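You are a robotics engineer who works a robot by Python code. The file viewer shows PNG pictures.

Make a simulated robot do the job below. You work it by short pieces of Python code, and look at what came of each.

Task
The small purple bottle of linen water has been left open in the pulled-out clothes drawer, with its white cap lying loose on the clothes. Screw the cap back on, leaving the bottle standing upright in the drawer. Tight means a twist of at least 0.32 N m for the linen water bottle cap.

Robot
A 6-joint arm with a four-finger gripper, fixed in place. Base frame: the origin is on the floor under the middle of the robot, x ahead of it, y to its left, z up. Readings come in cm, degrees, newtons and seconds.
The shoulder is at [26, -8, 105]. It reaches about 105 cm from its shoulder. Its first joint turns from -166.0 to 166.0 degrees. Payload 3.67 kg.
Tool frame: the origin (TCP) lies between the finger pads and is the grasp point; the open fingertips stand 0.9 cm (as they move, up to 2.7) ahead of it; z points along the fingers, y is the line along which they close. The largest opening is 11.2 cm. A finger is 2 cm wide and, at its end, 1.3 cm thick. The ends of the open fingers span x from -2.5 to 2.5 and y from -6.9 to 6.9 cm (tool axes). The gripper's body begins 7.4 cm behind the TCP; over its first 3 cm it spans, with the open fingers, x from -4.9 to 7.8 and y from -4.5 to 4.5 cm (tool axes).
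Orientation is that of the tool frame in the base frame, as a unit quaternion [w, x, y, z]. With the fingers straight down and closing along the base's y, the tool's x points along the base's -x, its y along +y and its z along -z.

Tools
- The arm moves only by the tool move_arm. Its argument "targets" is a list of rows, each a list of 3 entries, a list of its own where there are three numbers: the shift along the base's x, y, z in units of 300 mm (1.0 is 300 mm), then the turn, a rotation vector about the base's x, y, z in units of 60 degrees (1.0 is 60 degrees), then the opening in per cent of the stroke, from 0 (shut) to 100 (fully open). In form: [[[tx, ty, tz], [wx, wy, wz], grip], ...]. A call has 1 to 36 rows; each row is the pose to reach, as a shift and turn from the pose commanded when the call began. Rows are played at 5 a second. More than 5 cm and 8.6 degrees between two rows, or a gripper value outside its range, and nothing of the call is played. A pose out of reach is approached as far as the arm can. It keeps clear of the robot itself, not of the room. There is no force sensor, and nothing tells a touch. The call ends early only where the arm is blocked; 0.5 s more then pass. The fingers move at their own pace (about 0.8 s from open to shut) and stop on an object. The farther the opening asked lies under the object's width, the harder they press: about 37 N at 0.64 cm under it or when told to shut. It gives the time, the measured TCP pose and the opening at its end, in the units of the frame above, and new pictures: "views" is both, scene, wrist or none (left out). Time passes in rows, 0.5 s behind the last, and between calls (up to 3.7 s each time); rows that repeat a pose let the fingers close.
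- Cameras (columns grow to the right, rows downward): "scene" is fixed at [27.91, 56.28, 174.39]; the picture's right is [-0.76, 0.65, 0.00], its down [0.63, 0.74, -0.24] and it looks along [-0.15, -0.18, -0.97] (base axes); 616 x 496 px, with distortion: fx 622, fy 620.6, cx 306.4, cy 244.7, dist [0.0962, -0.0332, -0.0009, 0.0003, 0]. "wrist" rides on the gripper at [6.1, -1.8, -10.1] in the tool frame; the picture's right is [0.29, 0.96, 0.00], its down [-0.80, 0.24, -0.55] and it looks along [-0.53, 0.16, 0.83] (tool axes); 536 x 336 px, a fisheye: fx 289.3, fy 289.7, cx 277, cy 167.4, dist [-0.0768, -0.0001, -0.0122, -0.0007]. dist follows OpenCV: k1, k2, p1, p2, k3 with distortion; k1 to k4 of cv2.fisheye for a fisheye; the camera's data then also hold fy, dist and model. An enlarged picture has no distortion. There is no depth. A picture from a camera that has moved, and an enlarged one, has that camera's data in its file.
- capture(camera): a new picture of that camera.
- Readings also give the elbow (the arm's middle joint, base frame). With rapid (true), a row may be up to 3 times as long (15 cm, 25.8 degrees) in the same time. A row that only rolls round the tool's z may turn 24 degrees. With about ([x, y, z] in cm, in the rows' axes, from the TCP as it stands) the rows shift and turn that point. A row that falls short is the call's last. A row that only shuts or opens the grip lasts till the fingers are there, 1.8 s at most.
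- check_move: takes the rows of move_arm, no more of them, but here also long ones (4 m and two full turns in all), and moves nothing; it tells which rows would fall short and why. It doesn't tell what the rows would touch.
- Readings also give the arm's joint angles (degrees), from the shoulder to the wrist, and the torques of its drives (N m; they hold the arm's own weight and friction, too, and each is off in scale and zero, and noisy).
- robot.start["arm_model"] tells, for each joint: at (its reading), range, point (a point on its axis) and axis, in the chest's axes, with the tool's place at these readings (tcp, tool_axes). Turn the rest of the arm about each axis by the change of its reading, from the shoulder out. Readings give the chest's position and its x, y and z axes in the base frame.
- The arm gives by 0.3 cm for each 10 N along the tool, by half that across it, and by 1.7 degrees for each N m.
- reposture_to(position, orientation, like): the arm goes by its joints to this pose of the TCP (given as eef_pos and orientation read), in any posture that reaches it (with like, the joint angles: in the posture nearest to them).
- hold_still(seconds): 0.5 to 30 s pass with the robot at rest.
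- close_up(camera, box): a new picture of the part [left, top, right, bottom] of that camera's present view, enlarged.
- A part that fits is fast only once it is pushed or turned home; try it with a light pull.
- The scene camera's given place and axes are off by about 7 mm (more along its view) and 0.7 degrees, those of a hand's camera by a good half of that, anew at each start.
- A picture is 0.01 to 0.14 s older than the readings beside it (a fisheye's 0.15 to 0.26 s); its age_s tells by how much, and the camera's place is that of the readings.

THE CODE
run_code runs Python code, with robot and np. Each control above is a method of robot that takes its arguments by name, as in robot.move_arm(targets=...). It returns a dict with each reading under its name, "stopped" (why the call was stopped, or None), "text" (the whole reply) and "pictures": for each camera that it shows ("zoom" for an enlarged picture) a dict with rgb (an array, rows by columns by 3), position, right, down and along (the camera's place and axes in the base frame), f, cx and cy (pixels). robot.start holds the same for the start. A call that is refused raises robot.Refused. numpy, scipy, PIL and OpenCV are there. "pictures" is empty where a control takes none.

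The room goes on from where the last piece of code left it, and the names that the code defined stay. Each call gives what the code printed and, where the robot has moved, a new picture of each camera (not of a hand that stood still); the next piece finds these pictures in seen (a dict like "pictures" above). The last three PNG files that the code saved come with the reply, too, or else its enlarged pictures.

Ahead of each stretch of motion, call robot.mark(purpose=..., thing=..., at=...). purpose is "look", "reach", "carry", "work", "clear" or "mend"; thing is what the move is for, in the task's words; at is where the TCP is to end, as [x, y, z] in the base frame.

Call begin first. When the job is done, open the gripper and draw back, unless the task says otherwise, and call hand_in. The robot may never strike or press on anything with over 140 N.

Request:
begin()

```text
The code runs in /workdir/runs/start0.
time_s: 0.0
eef_pos: [3.32, 37.36, 124.3]
orientation: [-0.002, -0.001, 1.0, 0.0]
gripper_width: 11.19
joint angles: [-124.5, 11.7, 0.0, 80.9, 0.0, 87.4, 124.5]
joint torques: [0.01, -17.49, -0.49, -14.4, -1.84, 0.03, -0.04]
elbow: [18.96, 2.38, 145.61]
chest position: [26.0, 0.1, 104.89]
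chest axes: [[1.0, -0.0002, -0.0008], [0.0002, 1.0, -0.0007], [0.0008, 0.0007, 1.0]]
at 0 s; pictures: scene, wrist
```

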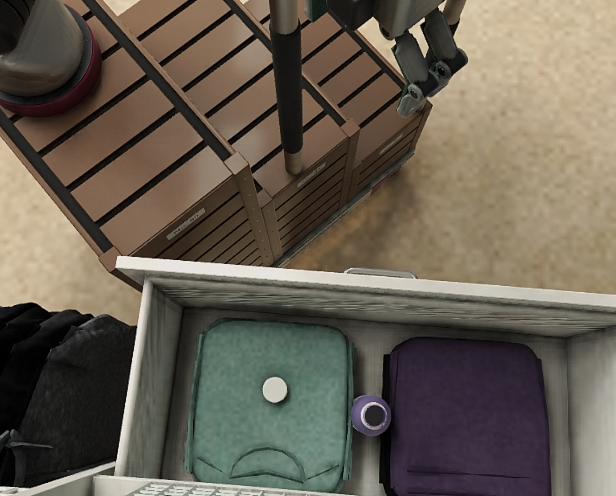

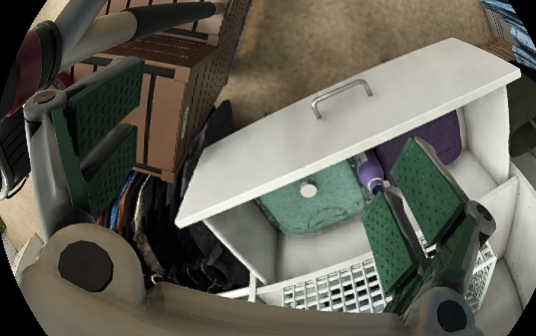

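```python
import json
for k,v in robot.start.items():
    if k=='pictures':
        for c,p in v.items():
            print(c,{a:(b if a!='rgb' else b.shape) for a,b in p.items()})
    else: print(k,v)
from PIL import Image
z1=robot.close_up(camera='scene',box=[240,350,420,470])
print(z1['text'])
z2=robot.close_up(camera='wrist',box=[280,130,420,220])
print({a:(b if a!='rgb' else b.shape) for a,b in z2['pictures']['zoom'].items()})
```

```text
stopped None
text time_s: 0.0
eef_pos: [3.32, 37.36, 124.3]
orientation: [-0.002, -0.001, 1.0, 0.0]
gripper_width: 11.19
joint angles: [-124.5, 11.7, 0.0, 80.9, 0.0, 87.4, 124.5]
joint torques: [0.01, -17.49, -0.49, -14.4, -1.84, 0.03, -0.04]
elbow: [18.96, 2.38, 145.61]
chest position: [26.0, 0.1, 104.89]
chest axes: [[1.0, -0.0002, -0.0008], [0.0002, 1.0, -0.0007], [0.0008, 0.0007, 1.0]]
time_s 0.0
eef_pos [3.32, 37.36, 124.3]
orientation [-0.002, -0.001, 1.0, 0.0]
gripper_width 11.19
joint angles [-124.5, 11.7, 0.0, 80.9, 0.0, 87.4, 124.5]
joint torques [0.01, -17.49, -0.49, -14.4, -1.84, 0.03, -0.04]
elbow [18.96, 2.38, 145.61]
chest position [26.0, 0.1, 104.89]
chest axes [[1.0, -0.0002, -0.0008], [0.0002, 1.0, -0.0007], [0.0008, 0.0007, 1.0]]
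scene {'position': array([ 27.91,  56.28, 174.39]), 'right': array([-0.76,  0.65,  0.  ]), 'down': array([ 0.6314,  0.7382, -0.2375]), 'along': array([-0.1544, -0.1805, -0.9714]), 'f': 622.0, 'cx': 306.4, 'cy': 244.7, 'fy': 620.6, 'dist': array([ 0.0962, -0.0332, -0.0009,  0.0003,  0.    ]), 'model': 'radial', 'age_s': 0.029, 'rgb': (496, 616, 3)}
wrist {'position': array([ -2.91,  35.51, 134.5 ]), 'right': array([-2.877e-01,  9.577e-01,  8.000e-04]), 'down': array([0.797 , 0.239 , 0.5547]), 'along': array([ 0.5311,  0.1603, -0.8321]), 'f': 289.3, 'cx': 277.0, 'cy': 167.4, 'fy': 289.7, 'dist': array([-0.0768, -0.0001, -0.0122, -0.0007]), 'model': 'fisheye', 'age_s': 0.257, 'rgb': (336, 536, 3)}
arm_model {'at': [-124.53, 11.7, 0.0, 80.86, 0.0, 87.42, 124.55], 'range': [[-164.0, 164.0], [-84.0, 118.0], [0.0, 0.0], [2.0, 147.0], [-164.0, 164.0], [-115.0, 115.0], [-172.0, 172.0]], 'point': [[-0.07, -8.06, -14.91], [-0.08, -8.07, 0.09], [-1.55, -5.95, 12.55], [-7.21, 2.22, 40.8], [-14.13, 12.27, 44.26], [-22.92, 37.22, 43.13], [-22.92, 37.22, 36.13]], 'axis': [[0.0008, 0.0007, -1.0], [-0.8238, -0.5669, -0.001], [0.0, 0.0, 0.0], [-0.8238, -0.5669, -0.001], [-0.5663, 0.823, -0.0446], [-0.8238, -0.5669, -0.001], [0.0006, 0.0008, -1.0]], 'slides': [False, False, False, False, False, False, False], 'tcp': [-22.91, 37.24, 19.48], 'tool_axes': [[-1.0, 0.0002, -0.0006], [0.0002, 1.0, 0.0009], [0.0006, 0.0008, -1.0]]}
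3.44 times; it has an f, cx and cy of its own
{'position': array([ -2.91,  35.51, 134.5 ]), 'right': array([-2.877e-01,  9.577e-01,  8.000e-04]), 'down': array([0.797 , 0.239 , 0.5547]), 'along': array([ 0.5311,  0.1603, -0.8321]), 'f': 973.6, 'cx': -10.4, 'cy': 238.3, 'age_s': 0.257, 'rgb': (536, 536, 3)}
at 0 s; pictures: 002_zoom.png, 003_zoom.png
```

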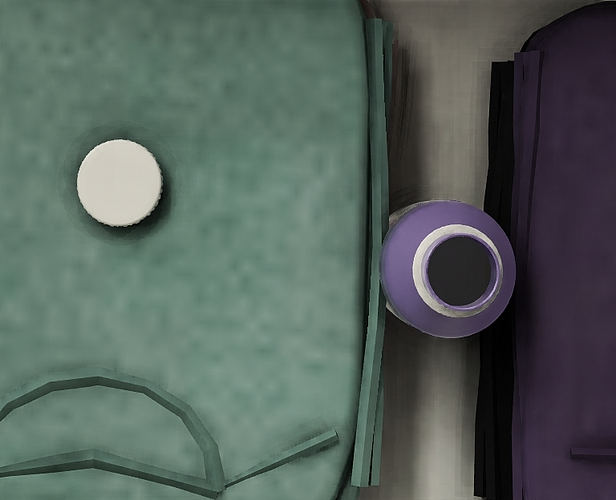

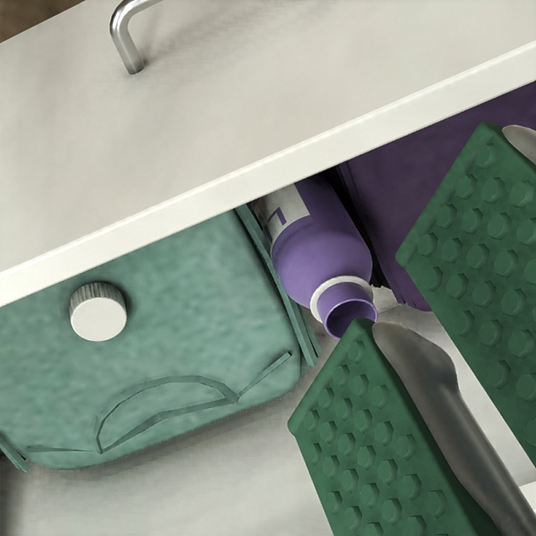

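```python
import cv2
from scipy.spatial.transform import Rotation as Rot
def ray(p,u,v):
    if 'dist' in p and p.get('model') is not None:
        K=np.array([[p['f'],0,p['cx']],[0,p.get('fy',p['f']),p['cy']],[0,0,1.]])
        pts=np.array([[[u,v]]],float)
        if p['model']=='fisheye':
            x,y=cv2.fisheye.undistortPoints(pts,K,np.array(p['dist'],float))[0,0]
        else:
            x,y=cv2.undistortPoints(pts,K,np.array(p['dist'],float))[0,0]
    else:
        x=(u-p['cx'])/p['f']; y=(v-p['cy'])/p.get('fy',p['f'])
    d=x*np.array(p['right'])+y*np.array(p['down'])+np.array(p['along'])
    return np.array(p['position'],float), d/np.linalg.norm(d)
def proj(p,P):
    P=np.atleast_2d(np.array(P,float))-np.array(p['position'])
    c=np.stack([P@p['right'],P@p['down'],P@p['along']],1)
    if 'dist' in p and p.get('model') is not None:
        K=np.array([[p['f'],0,p['cx']],[0,p.get('fy',p['f']),p['cy']],[0,0,1.]])
        if p['model']=='fisheye':
            return cv2.fisheye.projectPoints(c[None],np.zeros(3),np.zeros(3),K,np.array(p['dist'],float))[0][0]
        return cv2.projectPoints(c,np.zeros(3),np.zeros(3),K,np.array(p['dist'],float))[0][:,0]
    return np.stack([p['f']*c[:,0]/c[:,2]+p['cx'],p['f']*c[:,1]/c[:,2]+p['cy']],1)
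def tri(rays):
    A=np.zeros((3,3));b=np.zeros(3)
    for o,d in rays:
        M=np.eye(3)-np.outer(d,d);A+=M;b+=M@o
    X=np.linalg.solve(A,b)
    return X,[float(np.linalg.norm((np.eye(3)-np.outer(d,d))@(X-o))) for o,d in rays]
def onz(p,u,v,z):
    o,d=ray(p,u,v); return o+d*(z-o[2])/d[2]
Z1=z1['pictures']['zoom'];Z2=z2['pictures']['zoom']
print({a:(b if a!='rgb' else b.shape) for a,b in Z1.items()})
print('cap',tri([ray(Z1,119.5,183),ray(Z2,98,319)]))
print('mouth',tri([ray(Z1,461,270),ray(Z2,351,320)]))
S0=robot.start['pictures']['scene'];W0=robot.start['pictures']['wrist']
print('front top corner L',tri([ray(S0,117,262),ray(W0,177,222)]))
print('handle',tri([ray(S0,345,272),ray(W0,319,116)]),tri([ray(S0,416,278),ray(W0,370,95)]))
Image.fromarray(S0['rgb']).resize((1232,992),Image.LANCZOS).save('s.png')
Image.fromarray(W0['rgb']).resize((1340,840),Image.LANCZOS).save('w.png')
```

```text
{'position': array([ 27.91,  56.28, 174.39]), 'right': array([-0.76,  0.65,  0.  ]), 'down': array([ 0.6314,  0.7382, -0.2375]), 'along': array([-0.1544, -0.1805, -0.9714]), 'f': 2139.0, 'cx': 227.5, 'cy': -314.4, 'age_s': 0.029, 'rgb': (500, 616, 3)}
cap (array([30.57543128, 52.65087866, 87.82368501]), [0.13488535720988098, 0.13488535720987319])
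mouth (array([22.81431789, 63.51206249, 93.41397161]), [0.04213021434138551, 0.04213021434138506])
front top corner L (array([ 35.00339573,  28.88048567, 100.11655332]), [0.32042593365357386, 0.32042593365357974])
handle (array([13.10351634, 47.33080665, 91.3735515 ]), [0.1954079306314213, 0.19540793063142098]) (array([ 6.57291128, 54.05373125, 91.84705107]), [0.03462295946507056, 0.0346229594650864])
at 0 s; pictures: s.png, w.png
```

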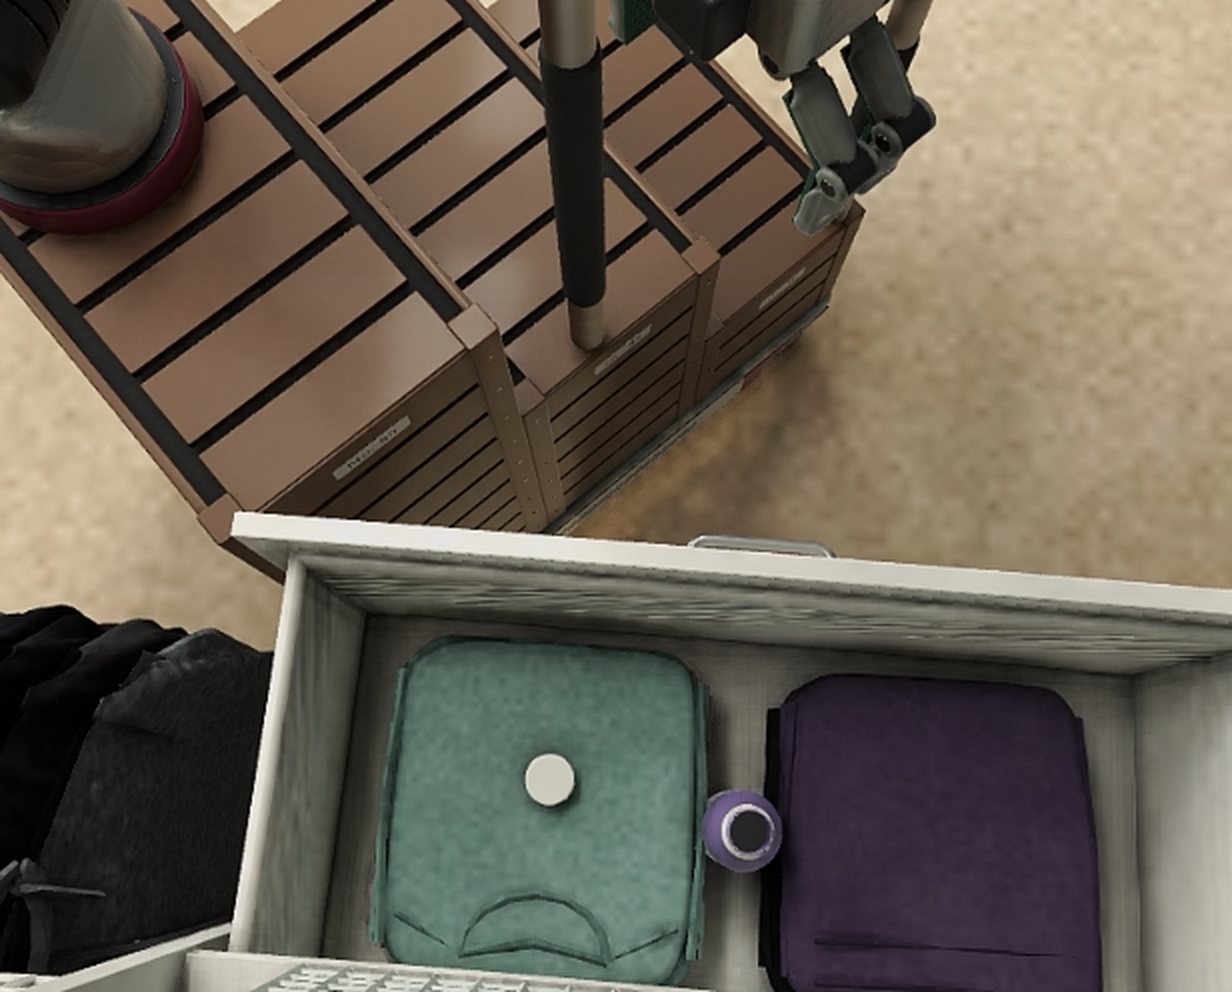

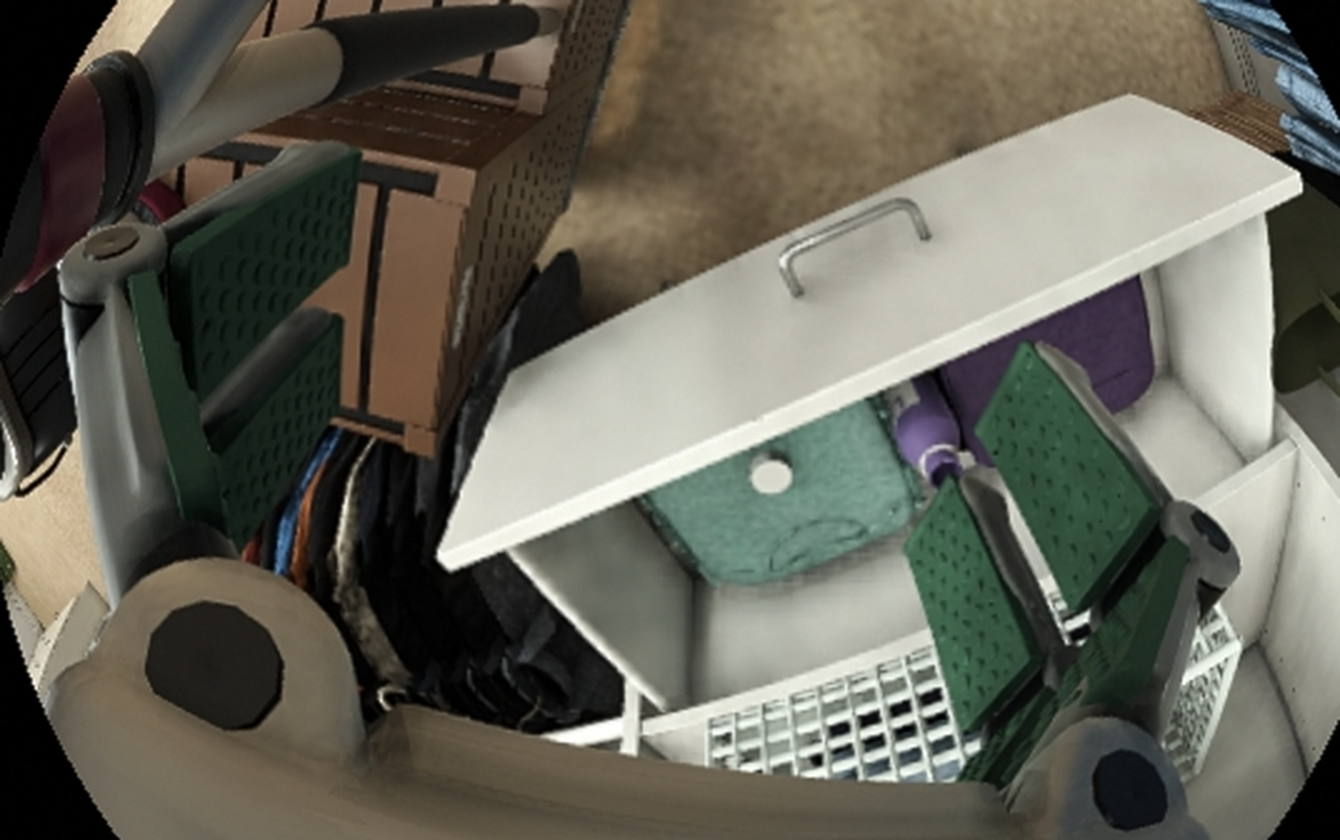

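```python
z3=robot.close_up(camera='scene',box=[60,420,260,496])['pictures']['zoom']
z4=robot.close_up(camera='wrist',box=[220,230,400,336])['pictures']['zoom']
z5=robot.close_up(camera='wrist',box=[380,140,536,336])['pictures']['zoom']
```

```text
at 0 s; pictures: 004_zoom.png, 005_zoom.png, 006_zoom.png
```

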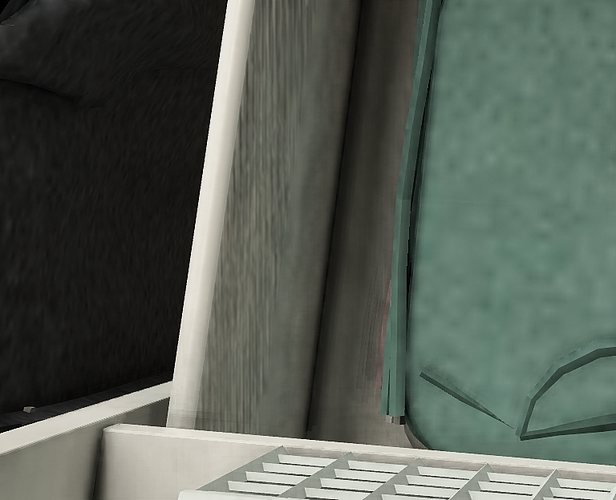

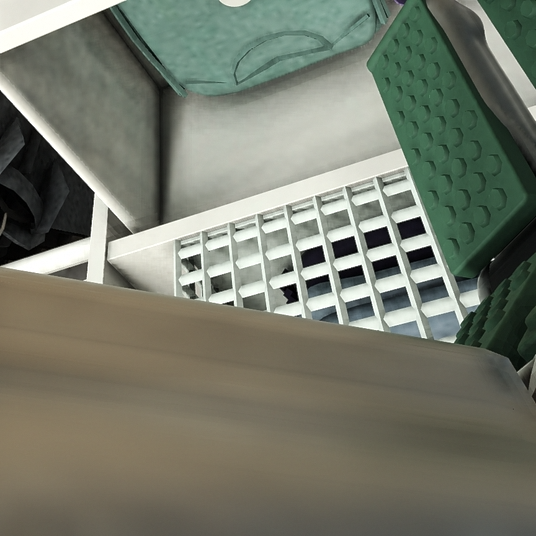

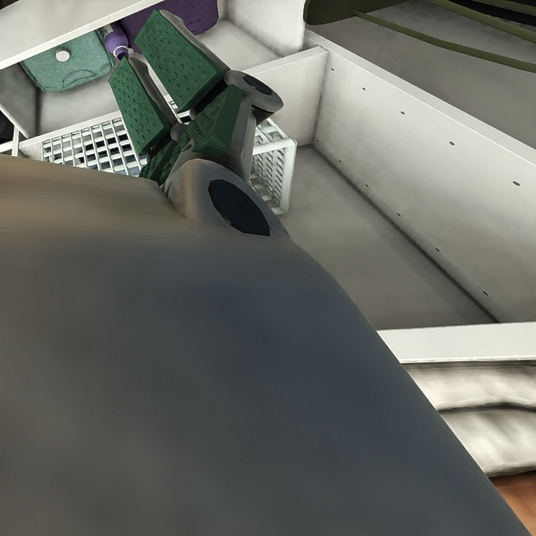

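```python
print('shelf corner top',tri([ray(z3,105,428),ray(z4,108,259)]))
print('shelf corner bottom',tri([ray(z3,120,424),ray(z4,108,242)]))
print('basket corner low',tri([ray(z3,279,447),ray(z4,176,240)]))
a=onz(S0,117,262,100.1);b=onz(S0,615,302,100.1)
print(a,b)
t=(b-a)/np.linalg.norm(b-a); n=np.array([t[1],-t[0],0]);print(t,n)
cap=np.array([30.58,52.65,87.8]);mouth=np.array([22.81,63.51,93.41])
for nm,P in [('front',a),('cap',cap),('mouth',mouth),('shelf',tri([ray(z3,105,428),ray(z4,108,259)])[0]),('basket',tri([ray(z3,279,447),ray(z4,176,240)])[0])]:
    print(nm,P@n,P@t)
# inner face of the front
print(onz(S0,300,276.5,100.1)@n)
def Rq(q): return Rot.from_quat([q[1],q[2],q[3],q[0]])
cur=dict(robot.start)
def row(dp,rv,g): return [list(np.array(dp,float)/30),list(np.array(rv,float)/60),float(g)]
p0=np.array(cur['eef_pos'])
r=robot.check_move(targets=[row([30.58-p0[0],52.65-p0[1],-14],[0,0,120],60),row([30.58-p0[0],52.65-p0[1],-35],[0,0,170],60)])
print(r['text'])
```

```text
shelf corner top (array([ 50.68967221,  47.29709965, 101.8691634 ]), [0.22014979394193582, 0.22014979394192935])
shelf corner bottom (array([ 50.72461149,  47.27728388, 100.28707556]), [0.29202173696837624, 0.29202173696836253])
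basket corner low (array([ 46.38181832,  51.87337801, 101.92861359]), [0.1089895336884032, 0.10898953368840916])
[ 34.94685097  29.21169539 100.1       ] [ -6.97360878  71.39318884 100.1       ]
[-0.70490868  0.70929807  0.        ] [0.70929807 0.70490868 0.        ]
front 45.37931157696634 -3.914539676417679
cap 58.80377709153734 15.788435633994535
mouth 60.94783942565757 28.968553110990218
shelf 69.29422276316528 -2.183848805385234
basket 69.46452869006048 4.098740200029436
45.39632081526419
every row is in reach
at 0 s; pictures: scene, wrist
```

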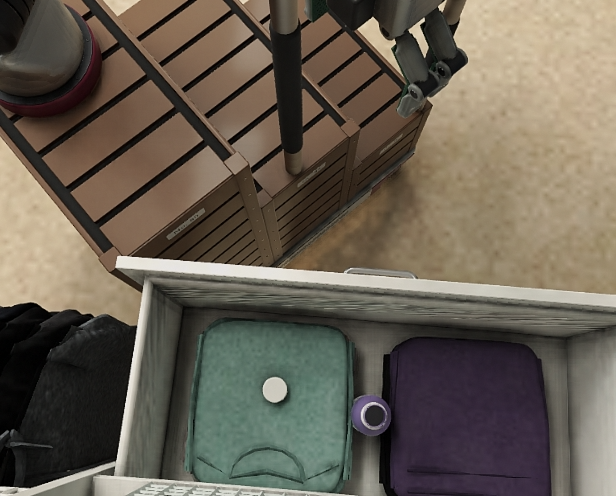

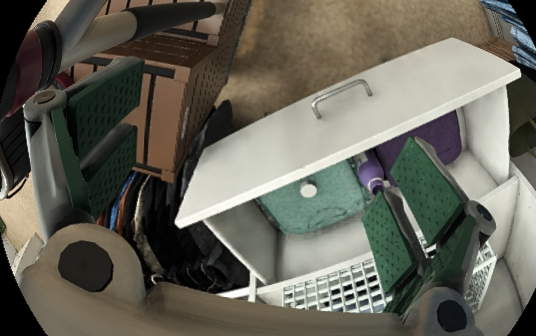

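```python
cmd={'p':np.array(robot.start['eef_pos'],float),'A':180.0,'g':100.0}
log=[]
def azim(q):
    M=Rq(q).as_matrix(); return np.degrees(np.arctan2(M[1,0],M[0,0]))%360
def play(path,views='both',**kw):
    global cur
    rows=[row(np.array(p)-cmd['p'],[0,0,A-cmd['A']],g) for p,A,g in path]
    r=robot.move_arm(targets=rows,views=views,**kw)
    cmd['p']=np.array(path[-1][0],float);cmd['A']=path[-1][1];cmd['g']=path[-1][2]
    cur=r;log.append(r)
    print(r['text']);print('stopped',r['stopped'],'cmd',cmd,'A meas',azim(r['orientation']))
    return r
def ease(N,a=0.2):
    # trapezoidal speed profile
    u=(np.arange(N)+0.5)/N
    v=np.minimum(1,np.minimum(u,1-u)/a)
    return np.cumsum(v)/v.sum()
P0=cmd['p'].copy();P2=np.array([30.6,52.65,99.0]);P1=np.array([30.6,52.65,120.0])
path=[]
for s in ease(22,0.15):
    path.append(((1-s)**2*P0+2*s*(1-s)*P1+s*s*P2,180+155*s,100+(55-100)*s))
print(max(np.linalg.norm(path[i+1][0]-path[i][0]) for i in range(21)),max(path[i+1][1]-path[i][1] for i in range(21)))
robot.mark(purpose='reach',thing='white cap',at=[30.6,52.65,89.0])
r1=play(path)
```

```text
3.0741049708875487 8.276699029126235
time_s: 6.4
eef_pos: [30.56, 52.57, 99.17]
orientation: [0.0, 0.977, -0.215, 0.002]
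gripper_width: 6.17
joint angles: [-92.4, 32.0, 0.0, 88.9, -0.4, 59.0, -62.6]
joint torques: [0.1, -23.57, 0.18, -13.72, -1.61, 0.1, -0.11]
elbow: [25.12, 18.11, 138.71]
joints allow a turn about the tool's z of: [230.0, -110.0]
chest position: [26.16, 0.2, 104.9]
chest axes: [[1.0, 0.0, -0.001], [0.0, 1.0, -0.0013], [0.001, 0.0013, 1.0]]
stopped None cmd {'p': array([30.6 , 52.65, 99.  ]), 'A': np.float64(335.0), 'g': np.float64(55.0)} A meas 335.17835442512376
at 6 s; pictures: scene, wrist
```

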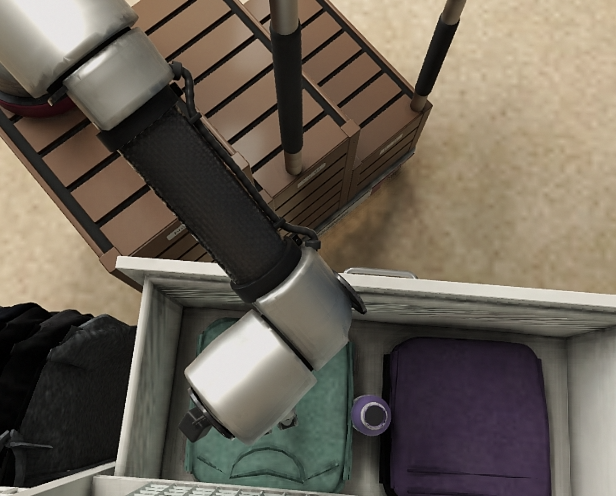

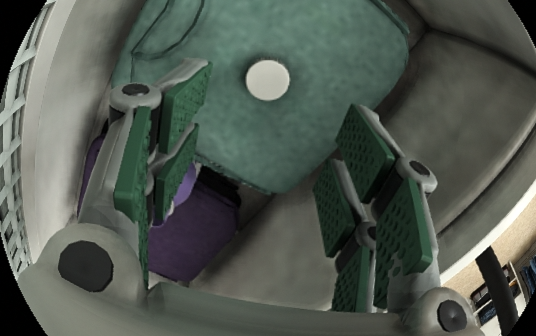

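```python
W1=r1['pictures']['wrist']
za=robot.close_up(camera='wrist',box=[222,35,312,125])['pictures']['zoom']
zb=robot.close_up(camera='wrist',box=[110,20,440,336])['pictures']['zoom']
print({a:(b if a!='rgb' else b.shape) for a,b in za.items()})
print({a:(b if a!='rgb' else b.shape) for a,b in zb.items()})
print(proj(za,cap))
```

```text
{'position': array([ 36.75,  51.66, 109.32]), 'right': array([-0.1376, -0.9905,  0.0016]), 'down': array([-0.8269,  0.1158,  0.5503]), 'along': array([-0.5453,  0.0743, -0.835 ]), 'f': 1479.1, 'cx': 326.2, 'cy': 754.6, 'age_s': 0.248, 'rgb': (536, 536, 3)}
{'position': array([ 36.75,  51.66, 109.32]), 'right': array([-0.1376, -0.9905,  0.0016]), 'down': array([-0.8269,  0.1158,  0.5503]), 'along': array([-0.5453,  0.0743, -0.835 ]), 'f': 322.8, 'cx': 272.8, 'cy': 243.1, 'age_s': 0.248, 'rgb': (536, 536, 3)}
[[314.72807919 296.7981917 ]]
at 6 s; pictures: 011_zoom.png, 012_zoom.png
```

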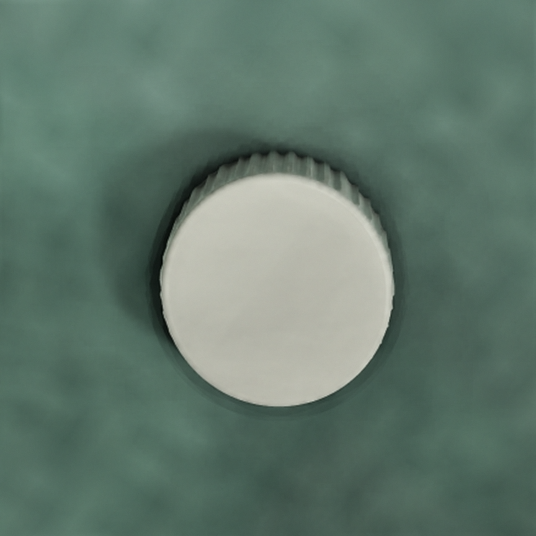

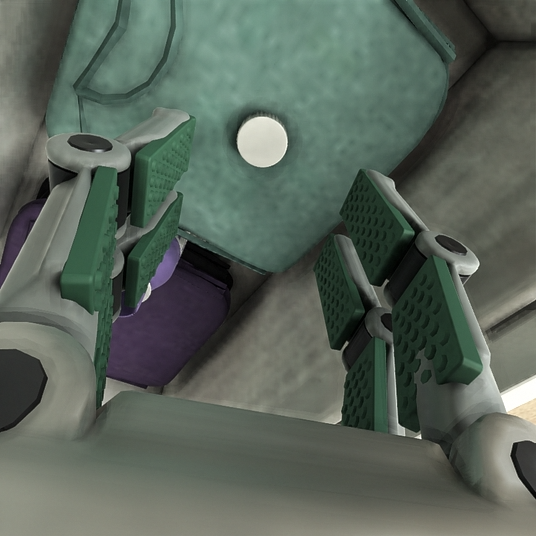

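```python
zl=robot.close_up(camera='wrist',box=[130,45,260,175])['pictures']['zoom']
zr=robot.close_up(camera='wrist',box=[290,90,420,220])['pictures']['zoom']
def tool_of(r):
    return np.array(r['eef_pos'],float),Rq(r['orientation']).as_matrix()
p,M=tool_of(r1)
print(M.T@(W1['position']-p),M.T@W1['right'],M.T@W1['down'],M.T@W1['along'])
for sy,zz in((-1,zl),(1,zr)):
    for x in (2.5,0.5,-0.5,-2.5):
        print(sy,x,proj(zz,p+M@np.array([x,sy*3.085,2.2])))
```

```text
[  6.03976516  -1.7812994  -10.12496466] [ 0.29092261  0.95675961 -0.00128614] [-0.79696733  0.24155054 -0.55362419] [-0.52937208  0.16219386  0.83280006]
-1 2.5 [[410.78998856 160.03471387]]
-1 0.5 [[383.43763827 302.99365789]]
-1 -0.5 [[371.36854863 366.07358675]]
-1 -2.5 [[349.86077761 478.48543439]]
1 2.5 [[237.83407371  97.97533347]]
1 0.5 [[174.04396782 230.67399212]]
1 -0.5 [[145.63850232 289.76414596]]
1 -2.5 [[ 94.62062635 395.89351531]]
at 6 s; pictures: 013_zoom.png, 014_zoom.png
```

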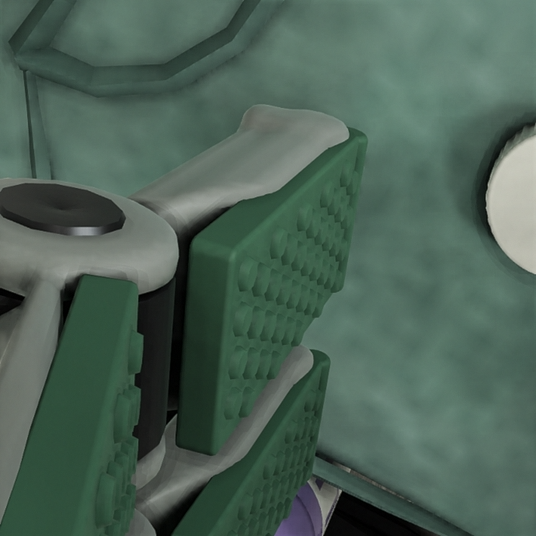

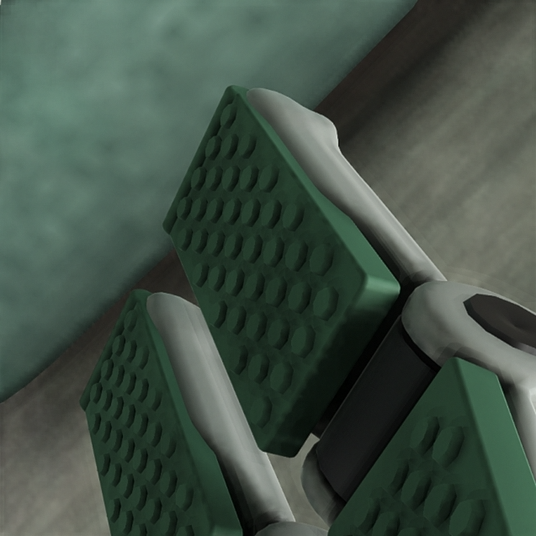

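```python
from scipy.optimize import least_squares
def corr(pic,r,th):
    # corrected camera: th[:3] shift (tool frame, cm), th[3:6] rotation (tool frame, deg)
    p,M=tool_of(r)
    Rw=M@Rot.from_rotvec(np.radians(th[3:6])).as_matrix()@M.T
    q=dict(pic)
    q['position']=np.array(pic['position'])+M@th[:3]
    for k in('right','down','along'): q[k]=Rw@np.array(pic[k])
    return q
obs=[(zl,r1,-1,2.5,(367,135),1),(zl,r1,-1,.5,(343,290),1),(zl,r1,-1,-.5,(329,357),1),
     (zr,r1,1,2.5,(231,85),1),(zr,r1,1,.5,(163,228),1),(zr,r1,1,-.5,(134,291),1),(zr,r1,1,-2.5,(80,405),1),
     (Z2,robot.start,1,2.5,(481,123),0),(Z2,robot.start,1,.5,(396,260),0),(Z2,robot.start,1,-.5,(356,319),0),(Z2,robot.start,1,-2.5,(288,427),0),
     (W0,robot.start,-1,2.5,(141.5,58),0),(W0,robot.start,-1,.5,(138.5,105),0),(W0,robot.start,-1,-.5,(137,126),0)]
def res(x):
    th=x[:6];out=[]
    for pic,r,sy,xx,uv,k in obs:
        p,M=tool_of(r)
        zt=x[6] if k else 0.9+x[9]
        xx2=xx+np.sign(xx)*(x[8] if abs(xx)>1 else x[10])
        P=p+M@np.array([xx2,sy*(r['gripper_width']/2+x[7]),zt])
        out+=list((proj(corr(pic,r,th),P)[0]-uv)/pic['f']*1000/3)
    out+=list(th[:3]/0.3)+list(th[3:]/0.3)+[x[7]/0.2,x[8]/0.05,x[9]/0.05,x[10]/0.05]
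    return np.array(out)
f=least_squares(res,np.r_[np.zeros(6),2.2,0,0,0,0])
print(f.x.round(3));print(f.fun.round(1))
print(np.sqrt(np.diag(np.linalg.inv(f.jac.T@f.jac))).round(3))
TH=f.x[:6]
print(tri([ray(corr(za,r1,TH),277,290),ray(corr(Z2,robot.start,TH),98,319)]))
print(tri([ray(corr(za,r1,TH),277,290),ray(corr(Z2,robot.start,TH),98,319),ray(Z1,119.5,183)]))
```

```text
[-0.749  0.554  1.309  0.117  0.159 -0.51   2.037 -0.16  -0.109 -0.036
 -0.025]
[-0.9 -2.9 -2.1 -1.2 -1.4 -0.4  0.6 -0.7 -0.2  0.2 -0.8  0.5 -1.2  0.7
  1.2  0.7 -0.1 -0.1  0.4 -0.2  0.1 -1.4  4.   3.2  0.9  1.6  0.8  1.3
 -2.5  1.8  4.4  0.4  0.5 -1.7 -0.8 -2.2 -0.7 -0.5]
[0.065 0.062 0.096 0.249 0.274 0.146 0.072 0.037 0.025 0.049 0.014]
(array([30.22543427, 52.85332012, 87.6232393 ]), [0.012836884049468499, 0.01283688404947354])
(array([30.33421371, 52.82707819, 87.61528026]), [0.11702408317726995, 0.08827775013781983, 0.19135959673731803])
at 6 s; pictures: none, as the robot has not moved
```

```python
for pic,r,sy,xx,uv,k in obs:
    p,M=tool_of(r)
    o,d=ray(pic,*uv); o=M.T@(o-p); d=M.T@d
    y=sy*r['gripper_width']/2
    print(k,sy,xx,'on y-plane',(o+d*(y-o[1])/d[1]).round(2),'on x-plane',(o+d*(xx-o[0])/d[0]).round(2))
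zc=robot.close_up(camera='wrist',box=[100,0,260,110])['pictures']['zoom']
zd=robot.close_up(camera='wrist',box=[350,0,536,150])['pictures']['zoom']
Image.fromarray(Z2['rgb']).resize((1072,1072),Image.LANCZOS).save('z2.png')
Image.fromarray(zc['rgb']).save('zc.png');Image.fromarray(zd['rgb']).save('zd.png')
```

```text
1 -1 2.5 on y-plane [ 3.69 -3.08 -1.6 ] on x-plane [ 2.5  -3.74  2.71]
1 -1 0.5 on y-plane [ 2.19 -3.08 -1.51] on x-plane [ 0.5  -3.66  2.26]
1 -1 -0.5 on y-plane [ 1.54 -3.08 -1.69] on x-plane [-0.5  -3.68  2.14]
1 1 2.5 on y-plane [2.52 3.08 2.61] on x-plane [2.5  3.11 2.68]
1 1 0.5 on y-plane [0.3  3.08 2.62] on x-plane [0.5  2.92 2.19]
1 1 -0.5 on y-plane [-0.78  3.08  2.59] on x-plane [-0.5   2.89  2.07]
1 1 -2.5 on y-plane [-3.01  3.08  2.59] on x-plane [-2.5   2.81  1.88]
0 1 2.5 on y-plane [2.69 5.6  0.66] on x-plane [2.5  5.99 1.24]
0 1 0.5 on y-plane [0.57 5.6  0.59] on x-plane [0.5  5.69 0.73]
0 1 -0.5 on y-plane [-0.52  5.6   0.62] on x-plane [-0.5   5.57  0.59]
0 1 -2.5 on y-plane [-2.68  5.6   0.58] on x-plane [-2.5   5.44  0.36]
0 -1 2.5 on y-plane [ 3.64 -5.6  -1.73] on x-plane [ 2.5  -7.22  1.92]
0 -1 0.5 on y-plane [ 1.83 -5.6  -1.51] on x-plane [ 0.5  -6.72  1.08]
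0 -1 -0.5 on y-plane [ 0.98 -5.6  -1.52] on x-plane [-0.5  -6.65  0.9 ]
at 6 s; pictures: z2.png, zc.png, zd.png
```

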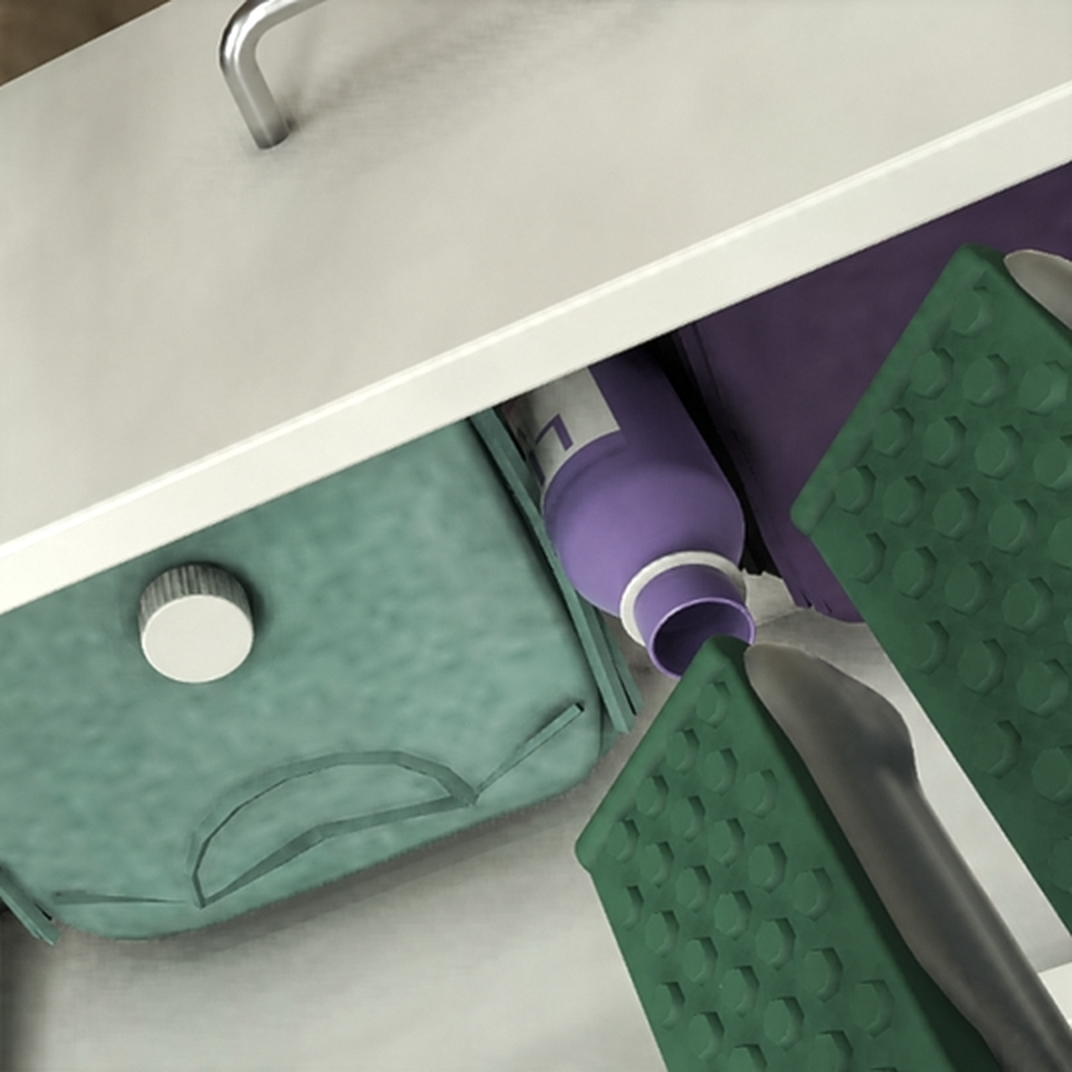

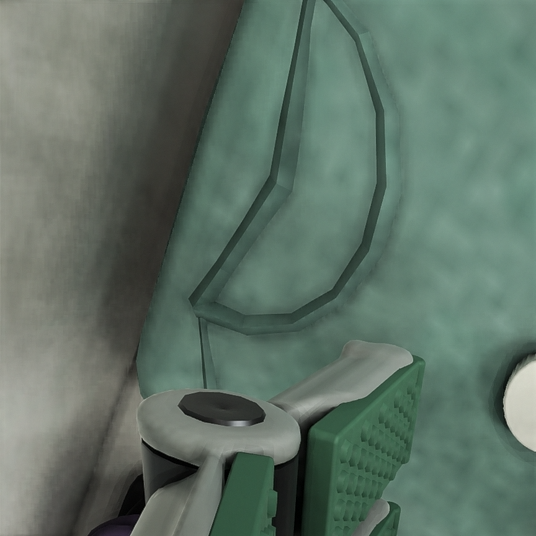

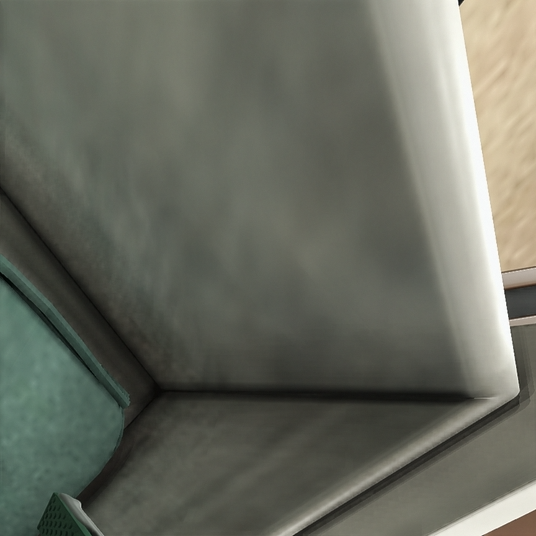

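```python
from scipy.ndimage import map_coordinates, gaussian_filter
def edge_pts(img,c,r0,r1,angs,chan=None,sign=-1,sig=1.0):
    g=img.astype(float)[...,0] if chan is None else chan(img.astype(float))
    g=gaussian_filter(g,sig);out=[]
    rr=np.arange(r0,r1,0.1)
    for a in np.radians(angs):
        v=map_coordinates(g,[c[1]+rr*np.sin(a),c[0]+rr*np.cos(a)],order=3,mode='nearest')
        i=np.argmax(sign*np.gradient(v))
        out.append([c[0]+rr[i]*np.cos(a),c[1]+rr[i]*np.sin(a)])
    return np.array(out)
eS=edge_pts(Z1['rgb'],(119.5,183),35,50,np.arange(0,360,10))
e0=edge_pts(Z2['rgb'],(98,319),17,34,np.arange(0,360,10))
e1=edge_pts(za['rgb'],(277,290),105,125,np.arange(0,360,10))
def circ_on(pic,pts,z):
    P=np.array([onz(pic,u,v,z)[:2] for u,v in pts])
    f=least_squares(lambda x:np.linalg.norm(P-x[:2],axis=1)-x[2],np.r_[P.mean(0),1.5],loss='soft_l1',f_scale=0.02)
    return f.x,np.std(f.fun)
TH=np.array([-0.37,0.5,1.0,0,0,0])
for z in (86.5,87,87.5,88):
    print(z,[ (a.round(3),round(b,3)) for a,b in (circ_on(Z1,eS,z),circ_on(corr(Z2,robot.start,TH),e0,z),circ_on(corr(za,r1,TH),e1,z))])
# height of the cap from its near side
for pic,top,bot in ((corr(za,r1,TH),(277,173),(279,152)),(corr(Z2,robot.start,TH),(97,297.5),(96,281.5))):
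    T=onz(pic,*top,87.0);o,d=ray(pic,*bot)
    k=((T-o)[:2]@d[:2])/(d[:2]@d[:2]);print(87.0-(o+k*d)[2])
```

```text
86.5 [(array([30.548, 52.674,  1.691]), np.float64(0.015)), (array([31.256, 53.166,  1.708]), np.float64(0.01)), (array([30.066, 52.911,  1.7  ]), np.float64(0.022))]
87 [(array([30.533, 52.694,  1.682]), np.float64(0.015)), (array([30.897, 52.983,  1.689]), np.float64(0.01)), (array([30.207, 52.876,  1.661]), np.float64(0.022))]
87.5 [(array([30.518, 52.715,  1.672]), np.float64(0.015)), (array([30.537, 52.801,  1.671]), np.float64(0.01)), (array([30.347, 52.84 ,  1.622]), np.float64(0.021))]
88 [(array([30.503, 52.735,  1.663]), np.float64(0.015)), (array([30.177, 52.618,  1.653]), np.float64(0.01)), (array([30.488, 52.805,  1.583]), np.float64(0.021))]
1.3650350357450804
1.5961709605573304
at 6 s; pictures: none, as the robot has not moved
```

```python
def line(p1,A1=None,g1=None,N=6,a=0.3):
    p0=cmd['p'].copy();A0=cmd['A'];g0=cmd['g']
    A1=A0 if A1 is None else A1; g1=g0 if g1 is None else g1
    return [(p0+(np.array(p1)-p0)*s,A0+(A1-A0)*s,g0+(g1-g0)*s) for s in ease(N,a)]
r2=play(line([30.33,52.92,91.3],g1=45,N=5))
W2=r2['pictures']['wrist']
print(proj(corr(W2,r2,TH),[30.3,52.85,87.2]))
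zb2=robot.close_up(camera='wrist',box=[180,50,380,250])['pictures']['zoom']
```

```text
time_s: 7.9
eef_pos: [30.37, 53.01, 91.42]
orientation: [0.002, 0.976, -0.216, -0.003]
gripper_width: 5.04
joint angles: [-92.4, 37.7, 0.0, 92.0, 0.3, 50.4, -63.0]
joint torques: [0.73, -24.95, -0.19, -11.96, -1.4, 0.02, -0.01]
elbow: [24.9, 21.27, 136.06]
joints allow a turn about the tool's z of: [230.0, -110.0]
chest position: [26.16, 0.21, 104.9]
chest axes: [[1.0, 0.0, -0.001], [0.0, 1.0, -0.0014], [0.001, 0.0014, 1.0]]
stopped None cmd {'p': array([30.33, 52.92, 91.3 ]), 'A': np.float64(335.0), 'g': np.float64(45.0)} A meas 335.04111159958984
[[271.39355582 117.29094482]]
at 8 s; pictures: scene, wrist, 018_zoom.png
```

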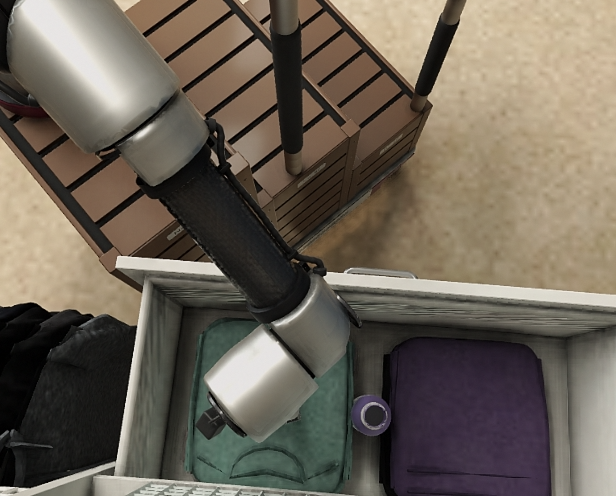

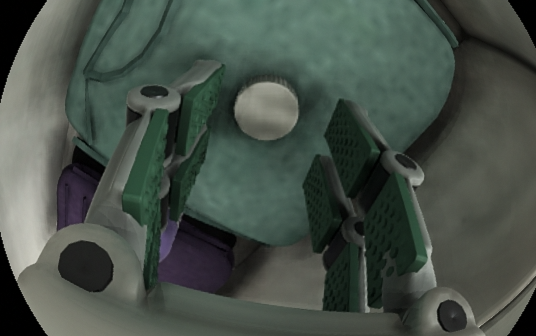

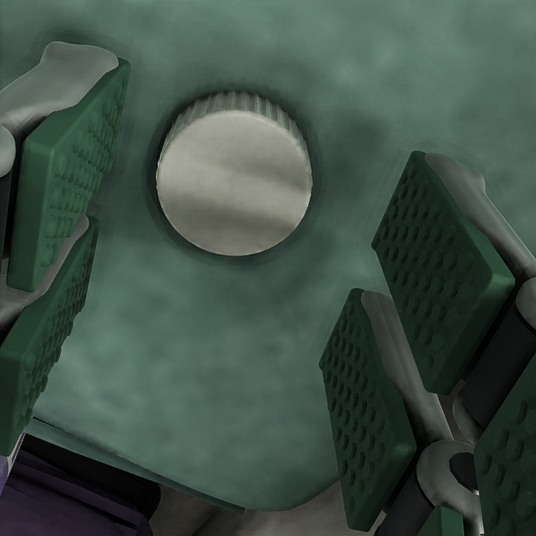

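```python
ze=robot.close_up(camera='wrist',box=[216,58,316,158])['pictures']['zoom']
c=proj(ze,onz(zb2,235,182,87))[0];print(c,ze['f'])
rad=77*ze['f']/zb2['f']
e2=edge_pts(ze['rgb'],c,rad*0.87,rad*1.07,np.arange(0,360,10))
e2b=edge_pts(ze['rgb'],c,rad*0.87,rad*1.07,np.arange(10,171,5))
e1b=edge_pts(za['rgb'],(277,290),105,125,np.arange(10,171,5))
for z in (86,86.5,87,87.5):
    print(z,[ (a.round(3),round(b,3)) for a,b in (circ_on(corr(za,r1,TH),e1,z),circ_on(corr(ze,r2,TH),e2,z),circ_on(corr(za,r1,TH),e1b,z),circ_on(corr(ze,r2,TH),e2b,z))])
p,M=tool_of(r2)
for uv,xx in (((130,63),2.5),((98,222),-.5),((416,151),2.5),((372,246),.5),((352,290),-.5),((320,366),-2.5)):
    o,d=ray(corr(zb2,r2,TH),*uv);o=M.T@(o-p); d=M.T@d
    print((o+d*(xx-o[0])/d[0]).round(2))
im=ze['rgb'].copy()
for u,v in e2: cv2.circle(im,(int(round(u)),int(round(v))),2,(255,0,0),-1)
Image.fromarray(im).save('e.png')
```

```text
[278.24222624 296.21045775] 1418.8
86 [(array([29.925, 52.947,  1.739]), np.float64(0.023)), (array([30.124, 53.153,  1.762]), np.float64(0.043)), (array([29.923, 52.948,  1.735]), np.float64(0.002)), (array([30.116, 53.163,  1.752]), np.float64(0.002))]
86.5 [(array([30.066, 52.911,  1.7  ]), np.float64(0.022)), (array([30.331, 53.105,  1.701]), np.float64(0.042)), (array([30.064, 52.913,  1.696]), np.float64(0.002)), (array([30.322, 53.115,  1.692]), np.float64(0.002))]
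87 [(array([30.207, 52.876,  1.661]), np.float64(0.022)), (array([30.537, 53.057,  1.641]), np.float64(0.04)), (array([30.205, 52.877,  1.657]), np.float64(0.002)), (array([30.529, 53.067,  1.632]), np.float64(0.002))]
87.5 [(array([30.347, 52.84 ,  1.622]), np.float64(0.021)), (array([30.743, 53.009,  1.58 ]), np.float64(0.039)), (array([30.345, 52.841,  1.618]), np.float64(0.002)), (array([30.736, 53.018,  1.571]), np.float64(0.002))]
[ 2.5  -2.52  2.58]
[-0.5  -2.55  2.54]
[2.5  2.61 2.54]
[0.5  2.59 2.6 ]
[-0.5   2.56  2.53]
[-2.5   2.59  2.55]
at 8 s; pictures: e.png
```

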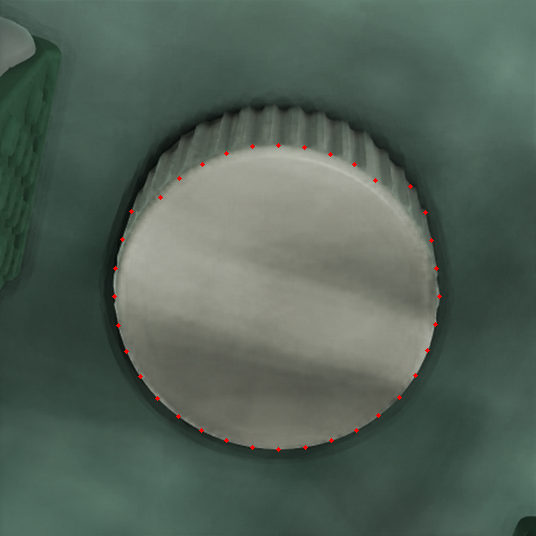

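```python
zt=86.4
C,_=circ_on(corr(ze,r2,TH),e2b,zt);p,M=tool_of(r2)
print(C,M.T@(np.r_[C[:2],zt]-p))
pic=corr(ze,r2,TH)
T=onz(pic,278,146,zt);o,d=ray(pic,278,105);k=((T-o)[:2]@d[:2])/(d[:2]@d[:2]);print(zt-(o+k*d)[2], np.linalg.norm(T[:2]-C[:2]))
im=cv2.resize(ze['rgb'],None,fx=2,fy=2,interpolation=cv2.INTER_CUBIC)
for h,col in ((0,(255,0,0)),(1.3,(0,0,255)),(1.6,(255,255,0)),(1.9,(255,0,255))):
    a=np.radians(np.arange(0,360,6))
    for u,v in proj(pic,np.c_[C[0]+C[2]*np.cos(a),C[1]+C[2]*np.sin(a),np.full(len(a),zt-h)]): cv2.circle(im,(int(round(2*u+.5)),int(round(2*v+.5))),1,col,-1)
Image.fromarray(im).save('e.png')
```

```text
[30.28102596 53.12464641  1.70395631] [-0.10396154 -0.09252167  5.02016851]
1.4471302677996079 1.706662347811193
at 8 s; pictures: e.png
```

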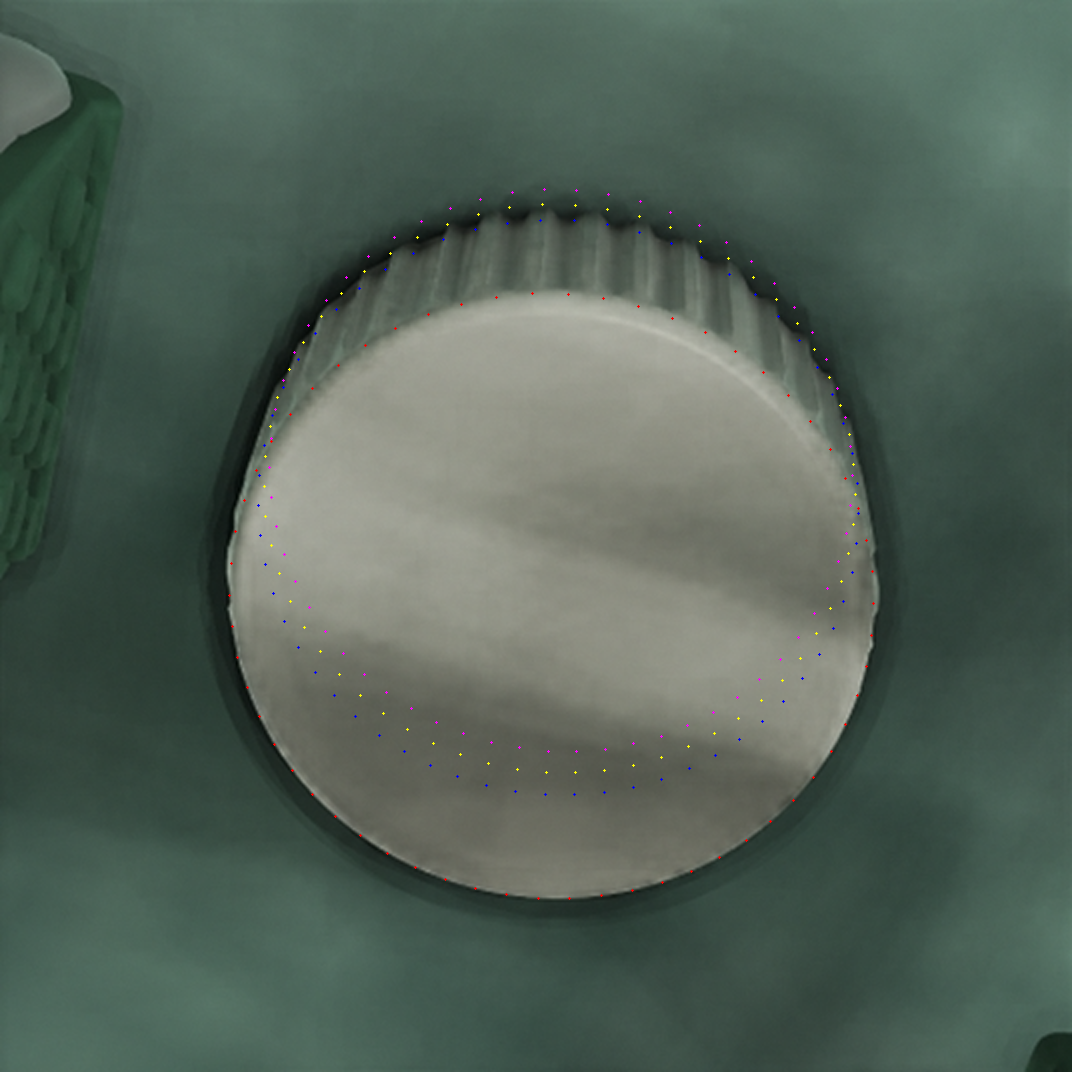

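```python
pg=np.array([30.28,53.04,87.83])
path=line(pg,g1=38,N=4)
path+=[(pg,335,0)]
r3=play(path)
zf=robot.close_up(camera='wrist',box=[200,70,360,230])['pictures']['zoom']
```

```text
time_s: 9.8
eef_pos: [30.39, 52.95, 87.83]
orientation: [0.001, 0.976, -0.216, -0.002]
gripper_width: 3.18
joint angles: [-92.5, 40.4, 0.0, 93.1, 0.2, 46.5, -62.9]
joint torques: [0.35, -25.55, -0.03, -11.28, -1.04, 0.11, -0.01]
elbow: [24.86, 22.59, 134.64]
joints allow a turn about the tool's z of: [230.0, -110.0]
chest position: [26.16, 0.21, 104.9]
chest axes: [[1.0, 0.0, -0.001], [0.0, 1.0, -0.0014], [0.001, 0.0014, 1.0]]
stopped None cmd {'p': array([30.28, 53.04, 87.83]), 'A': 335, 'g': 0} A meas 335.0415758703607
at 10 s; pictures: scene, wrist, 022_zoom.png
```

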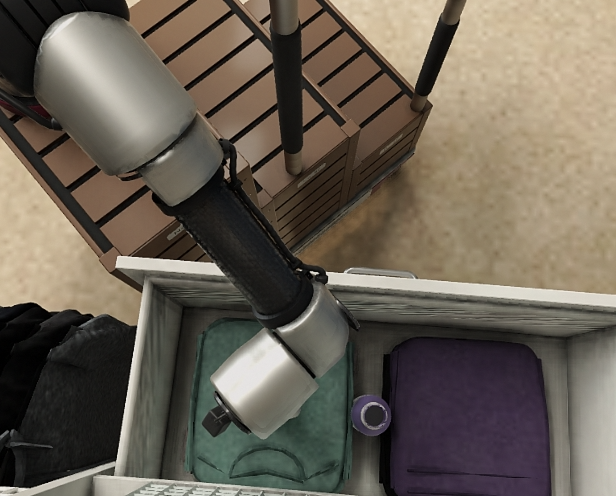

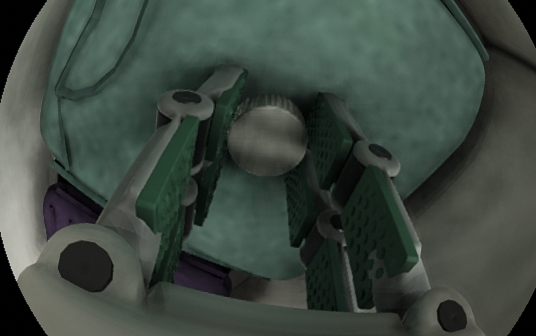

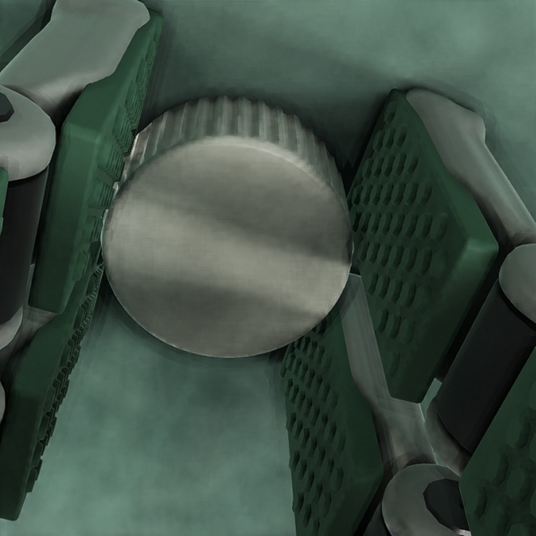

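```python
def toolcam(pic,r,th=None):
    th=TH if th is None else th
    # camera in the tool frame, z flipped so that onz can be used with tool z
    p,M=tool_of(r);q=corr(pic,r,th)
    q['position']=M.T@(q['position']-p)
    for k in('right','down','along'): q[k]=M.T@q[k]
    return q
e3=edge_pts(zf['rgb'],(228,240),105,135,np.arange(55,150,4))
e3=np.r_[e3,[[225,135.5],[190,141],[270,141],[103,243],[353,245]]]
for z in (1.3,1.5,1.7): print(z,circ_on(toolcam(zf,r3),e3,z))
# mouth from the start pictures, each shifted to agree on the cap
capT=np.array([30.3,53.05,86.4])
dS=proj(Z1,capT)[0]-proj(Z1,[30.551,52.670,86.4])[0]
Z2c=corr(Z2,robot.start,TH);dW=proj(Z2c,capT)[0]-proj(Z2c,np.r_[circ_on(Z2c,e0,86.4)[0][:2],86.4])[0]
print(dS,dW)
mouth,er=tri([ray(Z1,*(np.array([461,270])+dS)),ray(Z2c,*(np.array([351,320])+dW))]);print(mouth,er)
print('mouth dia',71/2139*((mouth-Z1['position'])@Z1['along']))
```

```text
1.3 (array([-0.00620411,  0.03109583,  1.67740924]), np.float64(0.008842584800405095))
1.5 (array([-0.11390198,  0.05544761,  1.70939869]), np.float64(0.009013981496749994))
1.7 (array([-0.22160017,  0.07979824,  1.74138808]), np.float64(0.009185506091299873))
[10.88988956  3.21923516] [  3.50561062 -13.25645249]
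[22.50551607 63.97313121 92.09797387] [0.036590050426265223, 0.03659005042626259]
mouth dia 2.6350100318998457
at 10 s; pictures: none, as the robot has not moved
```

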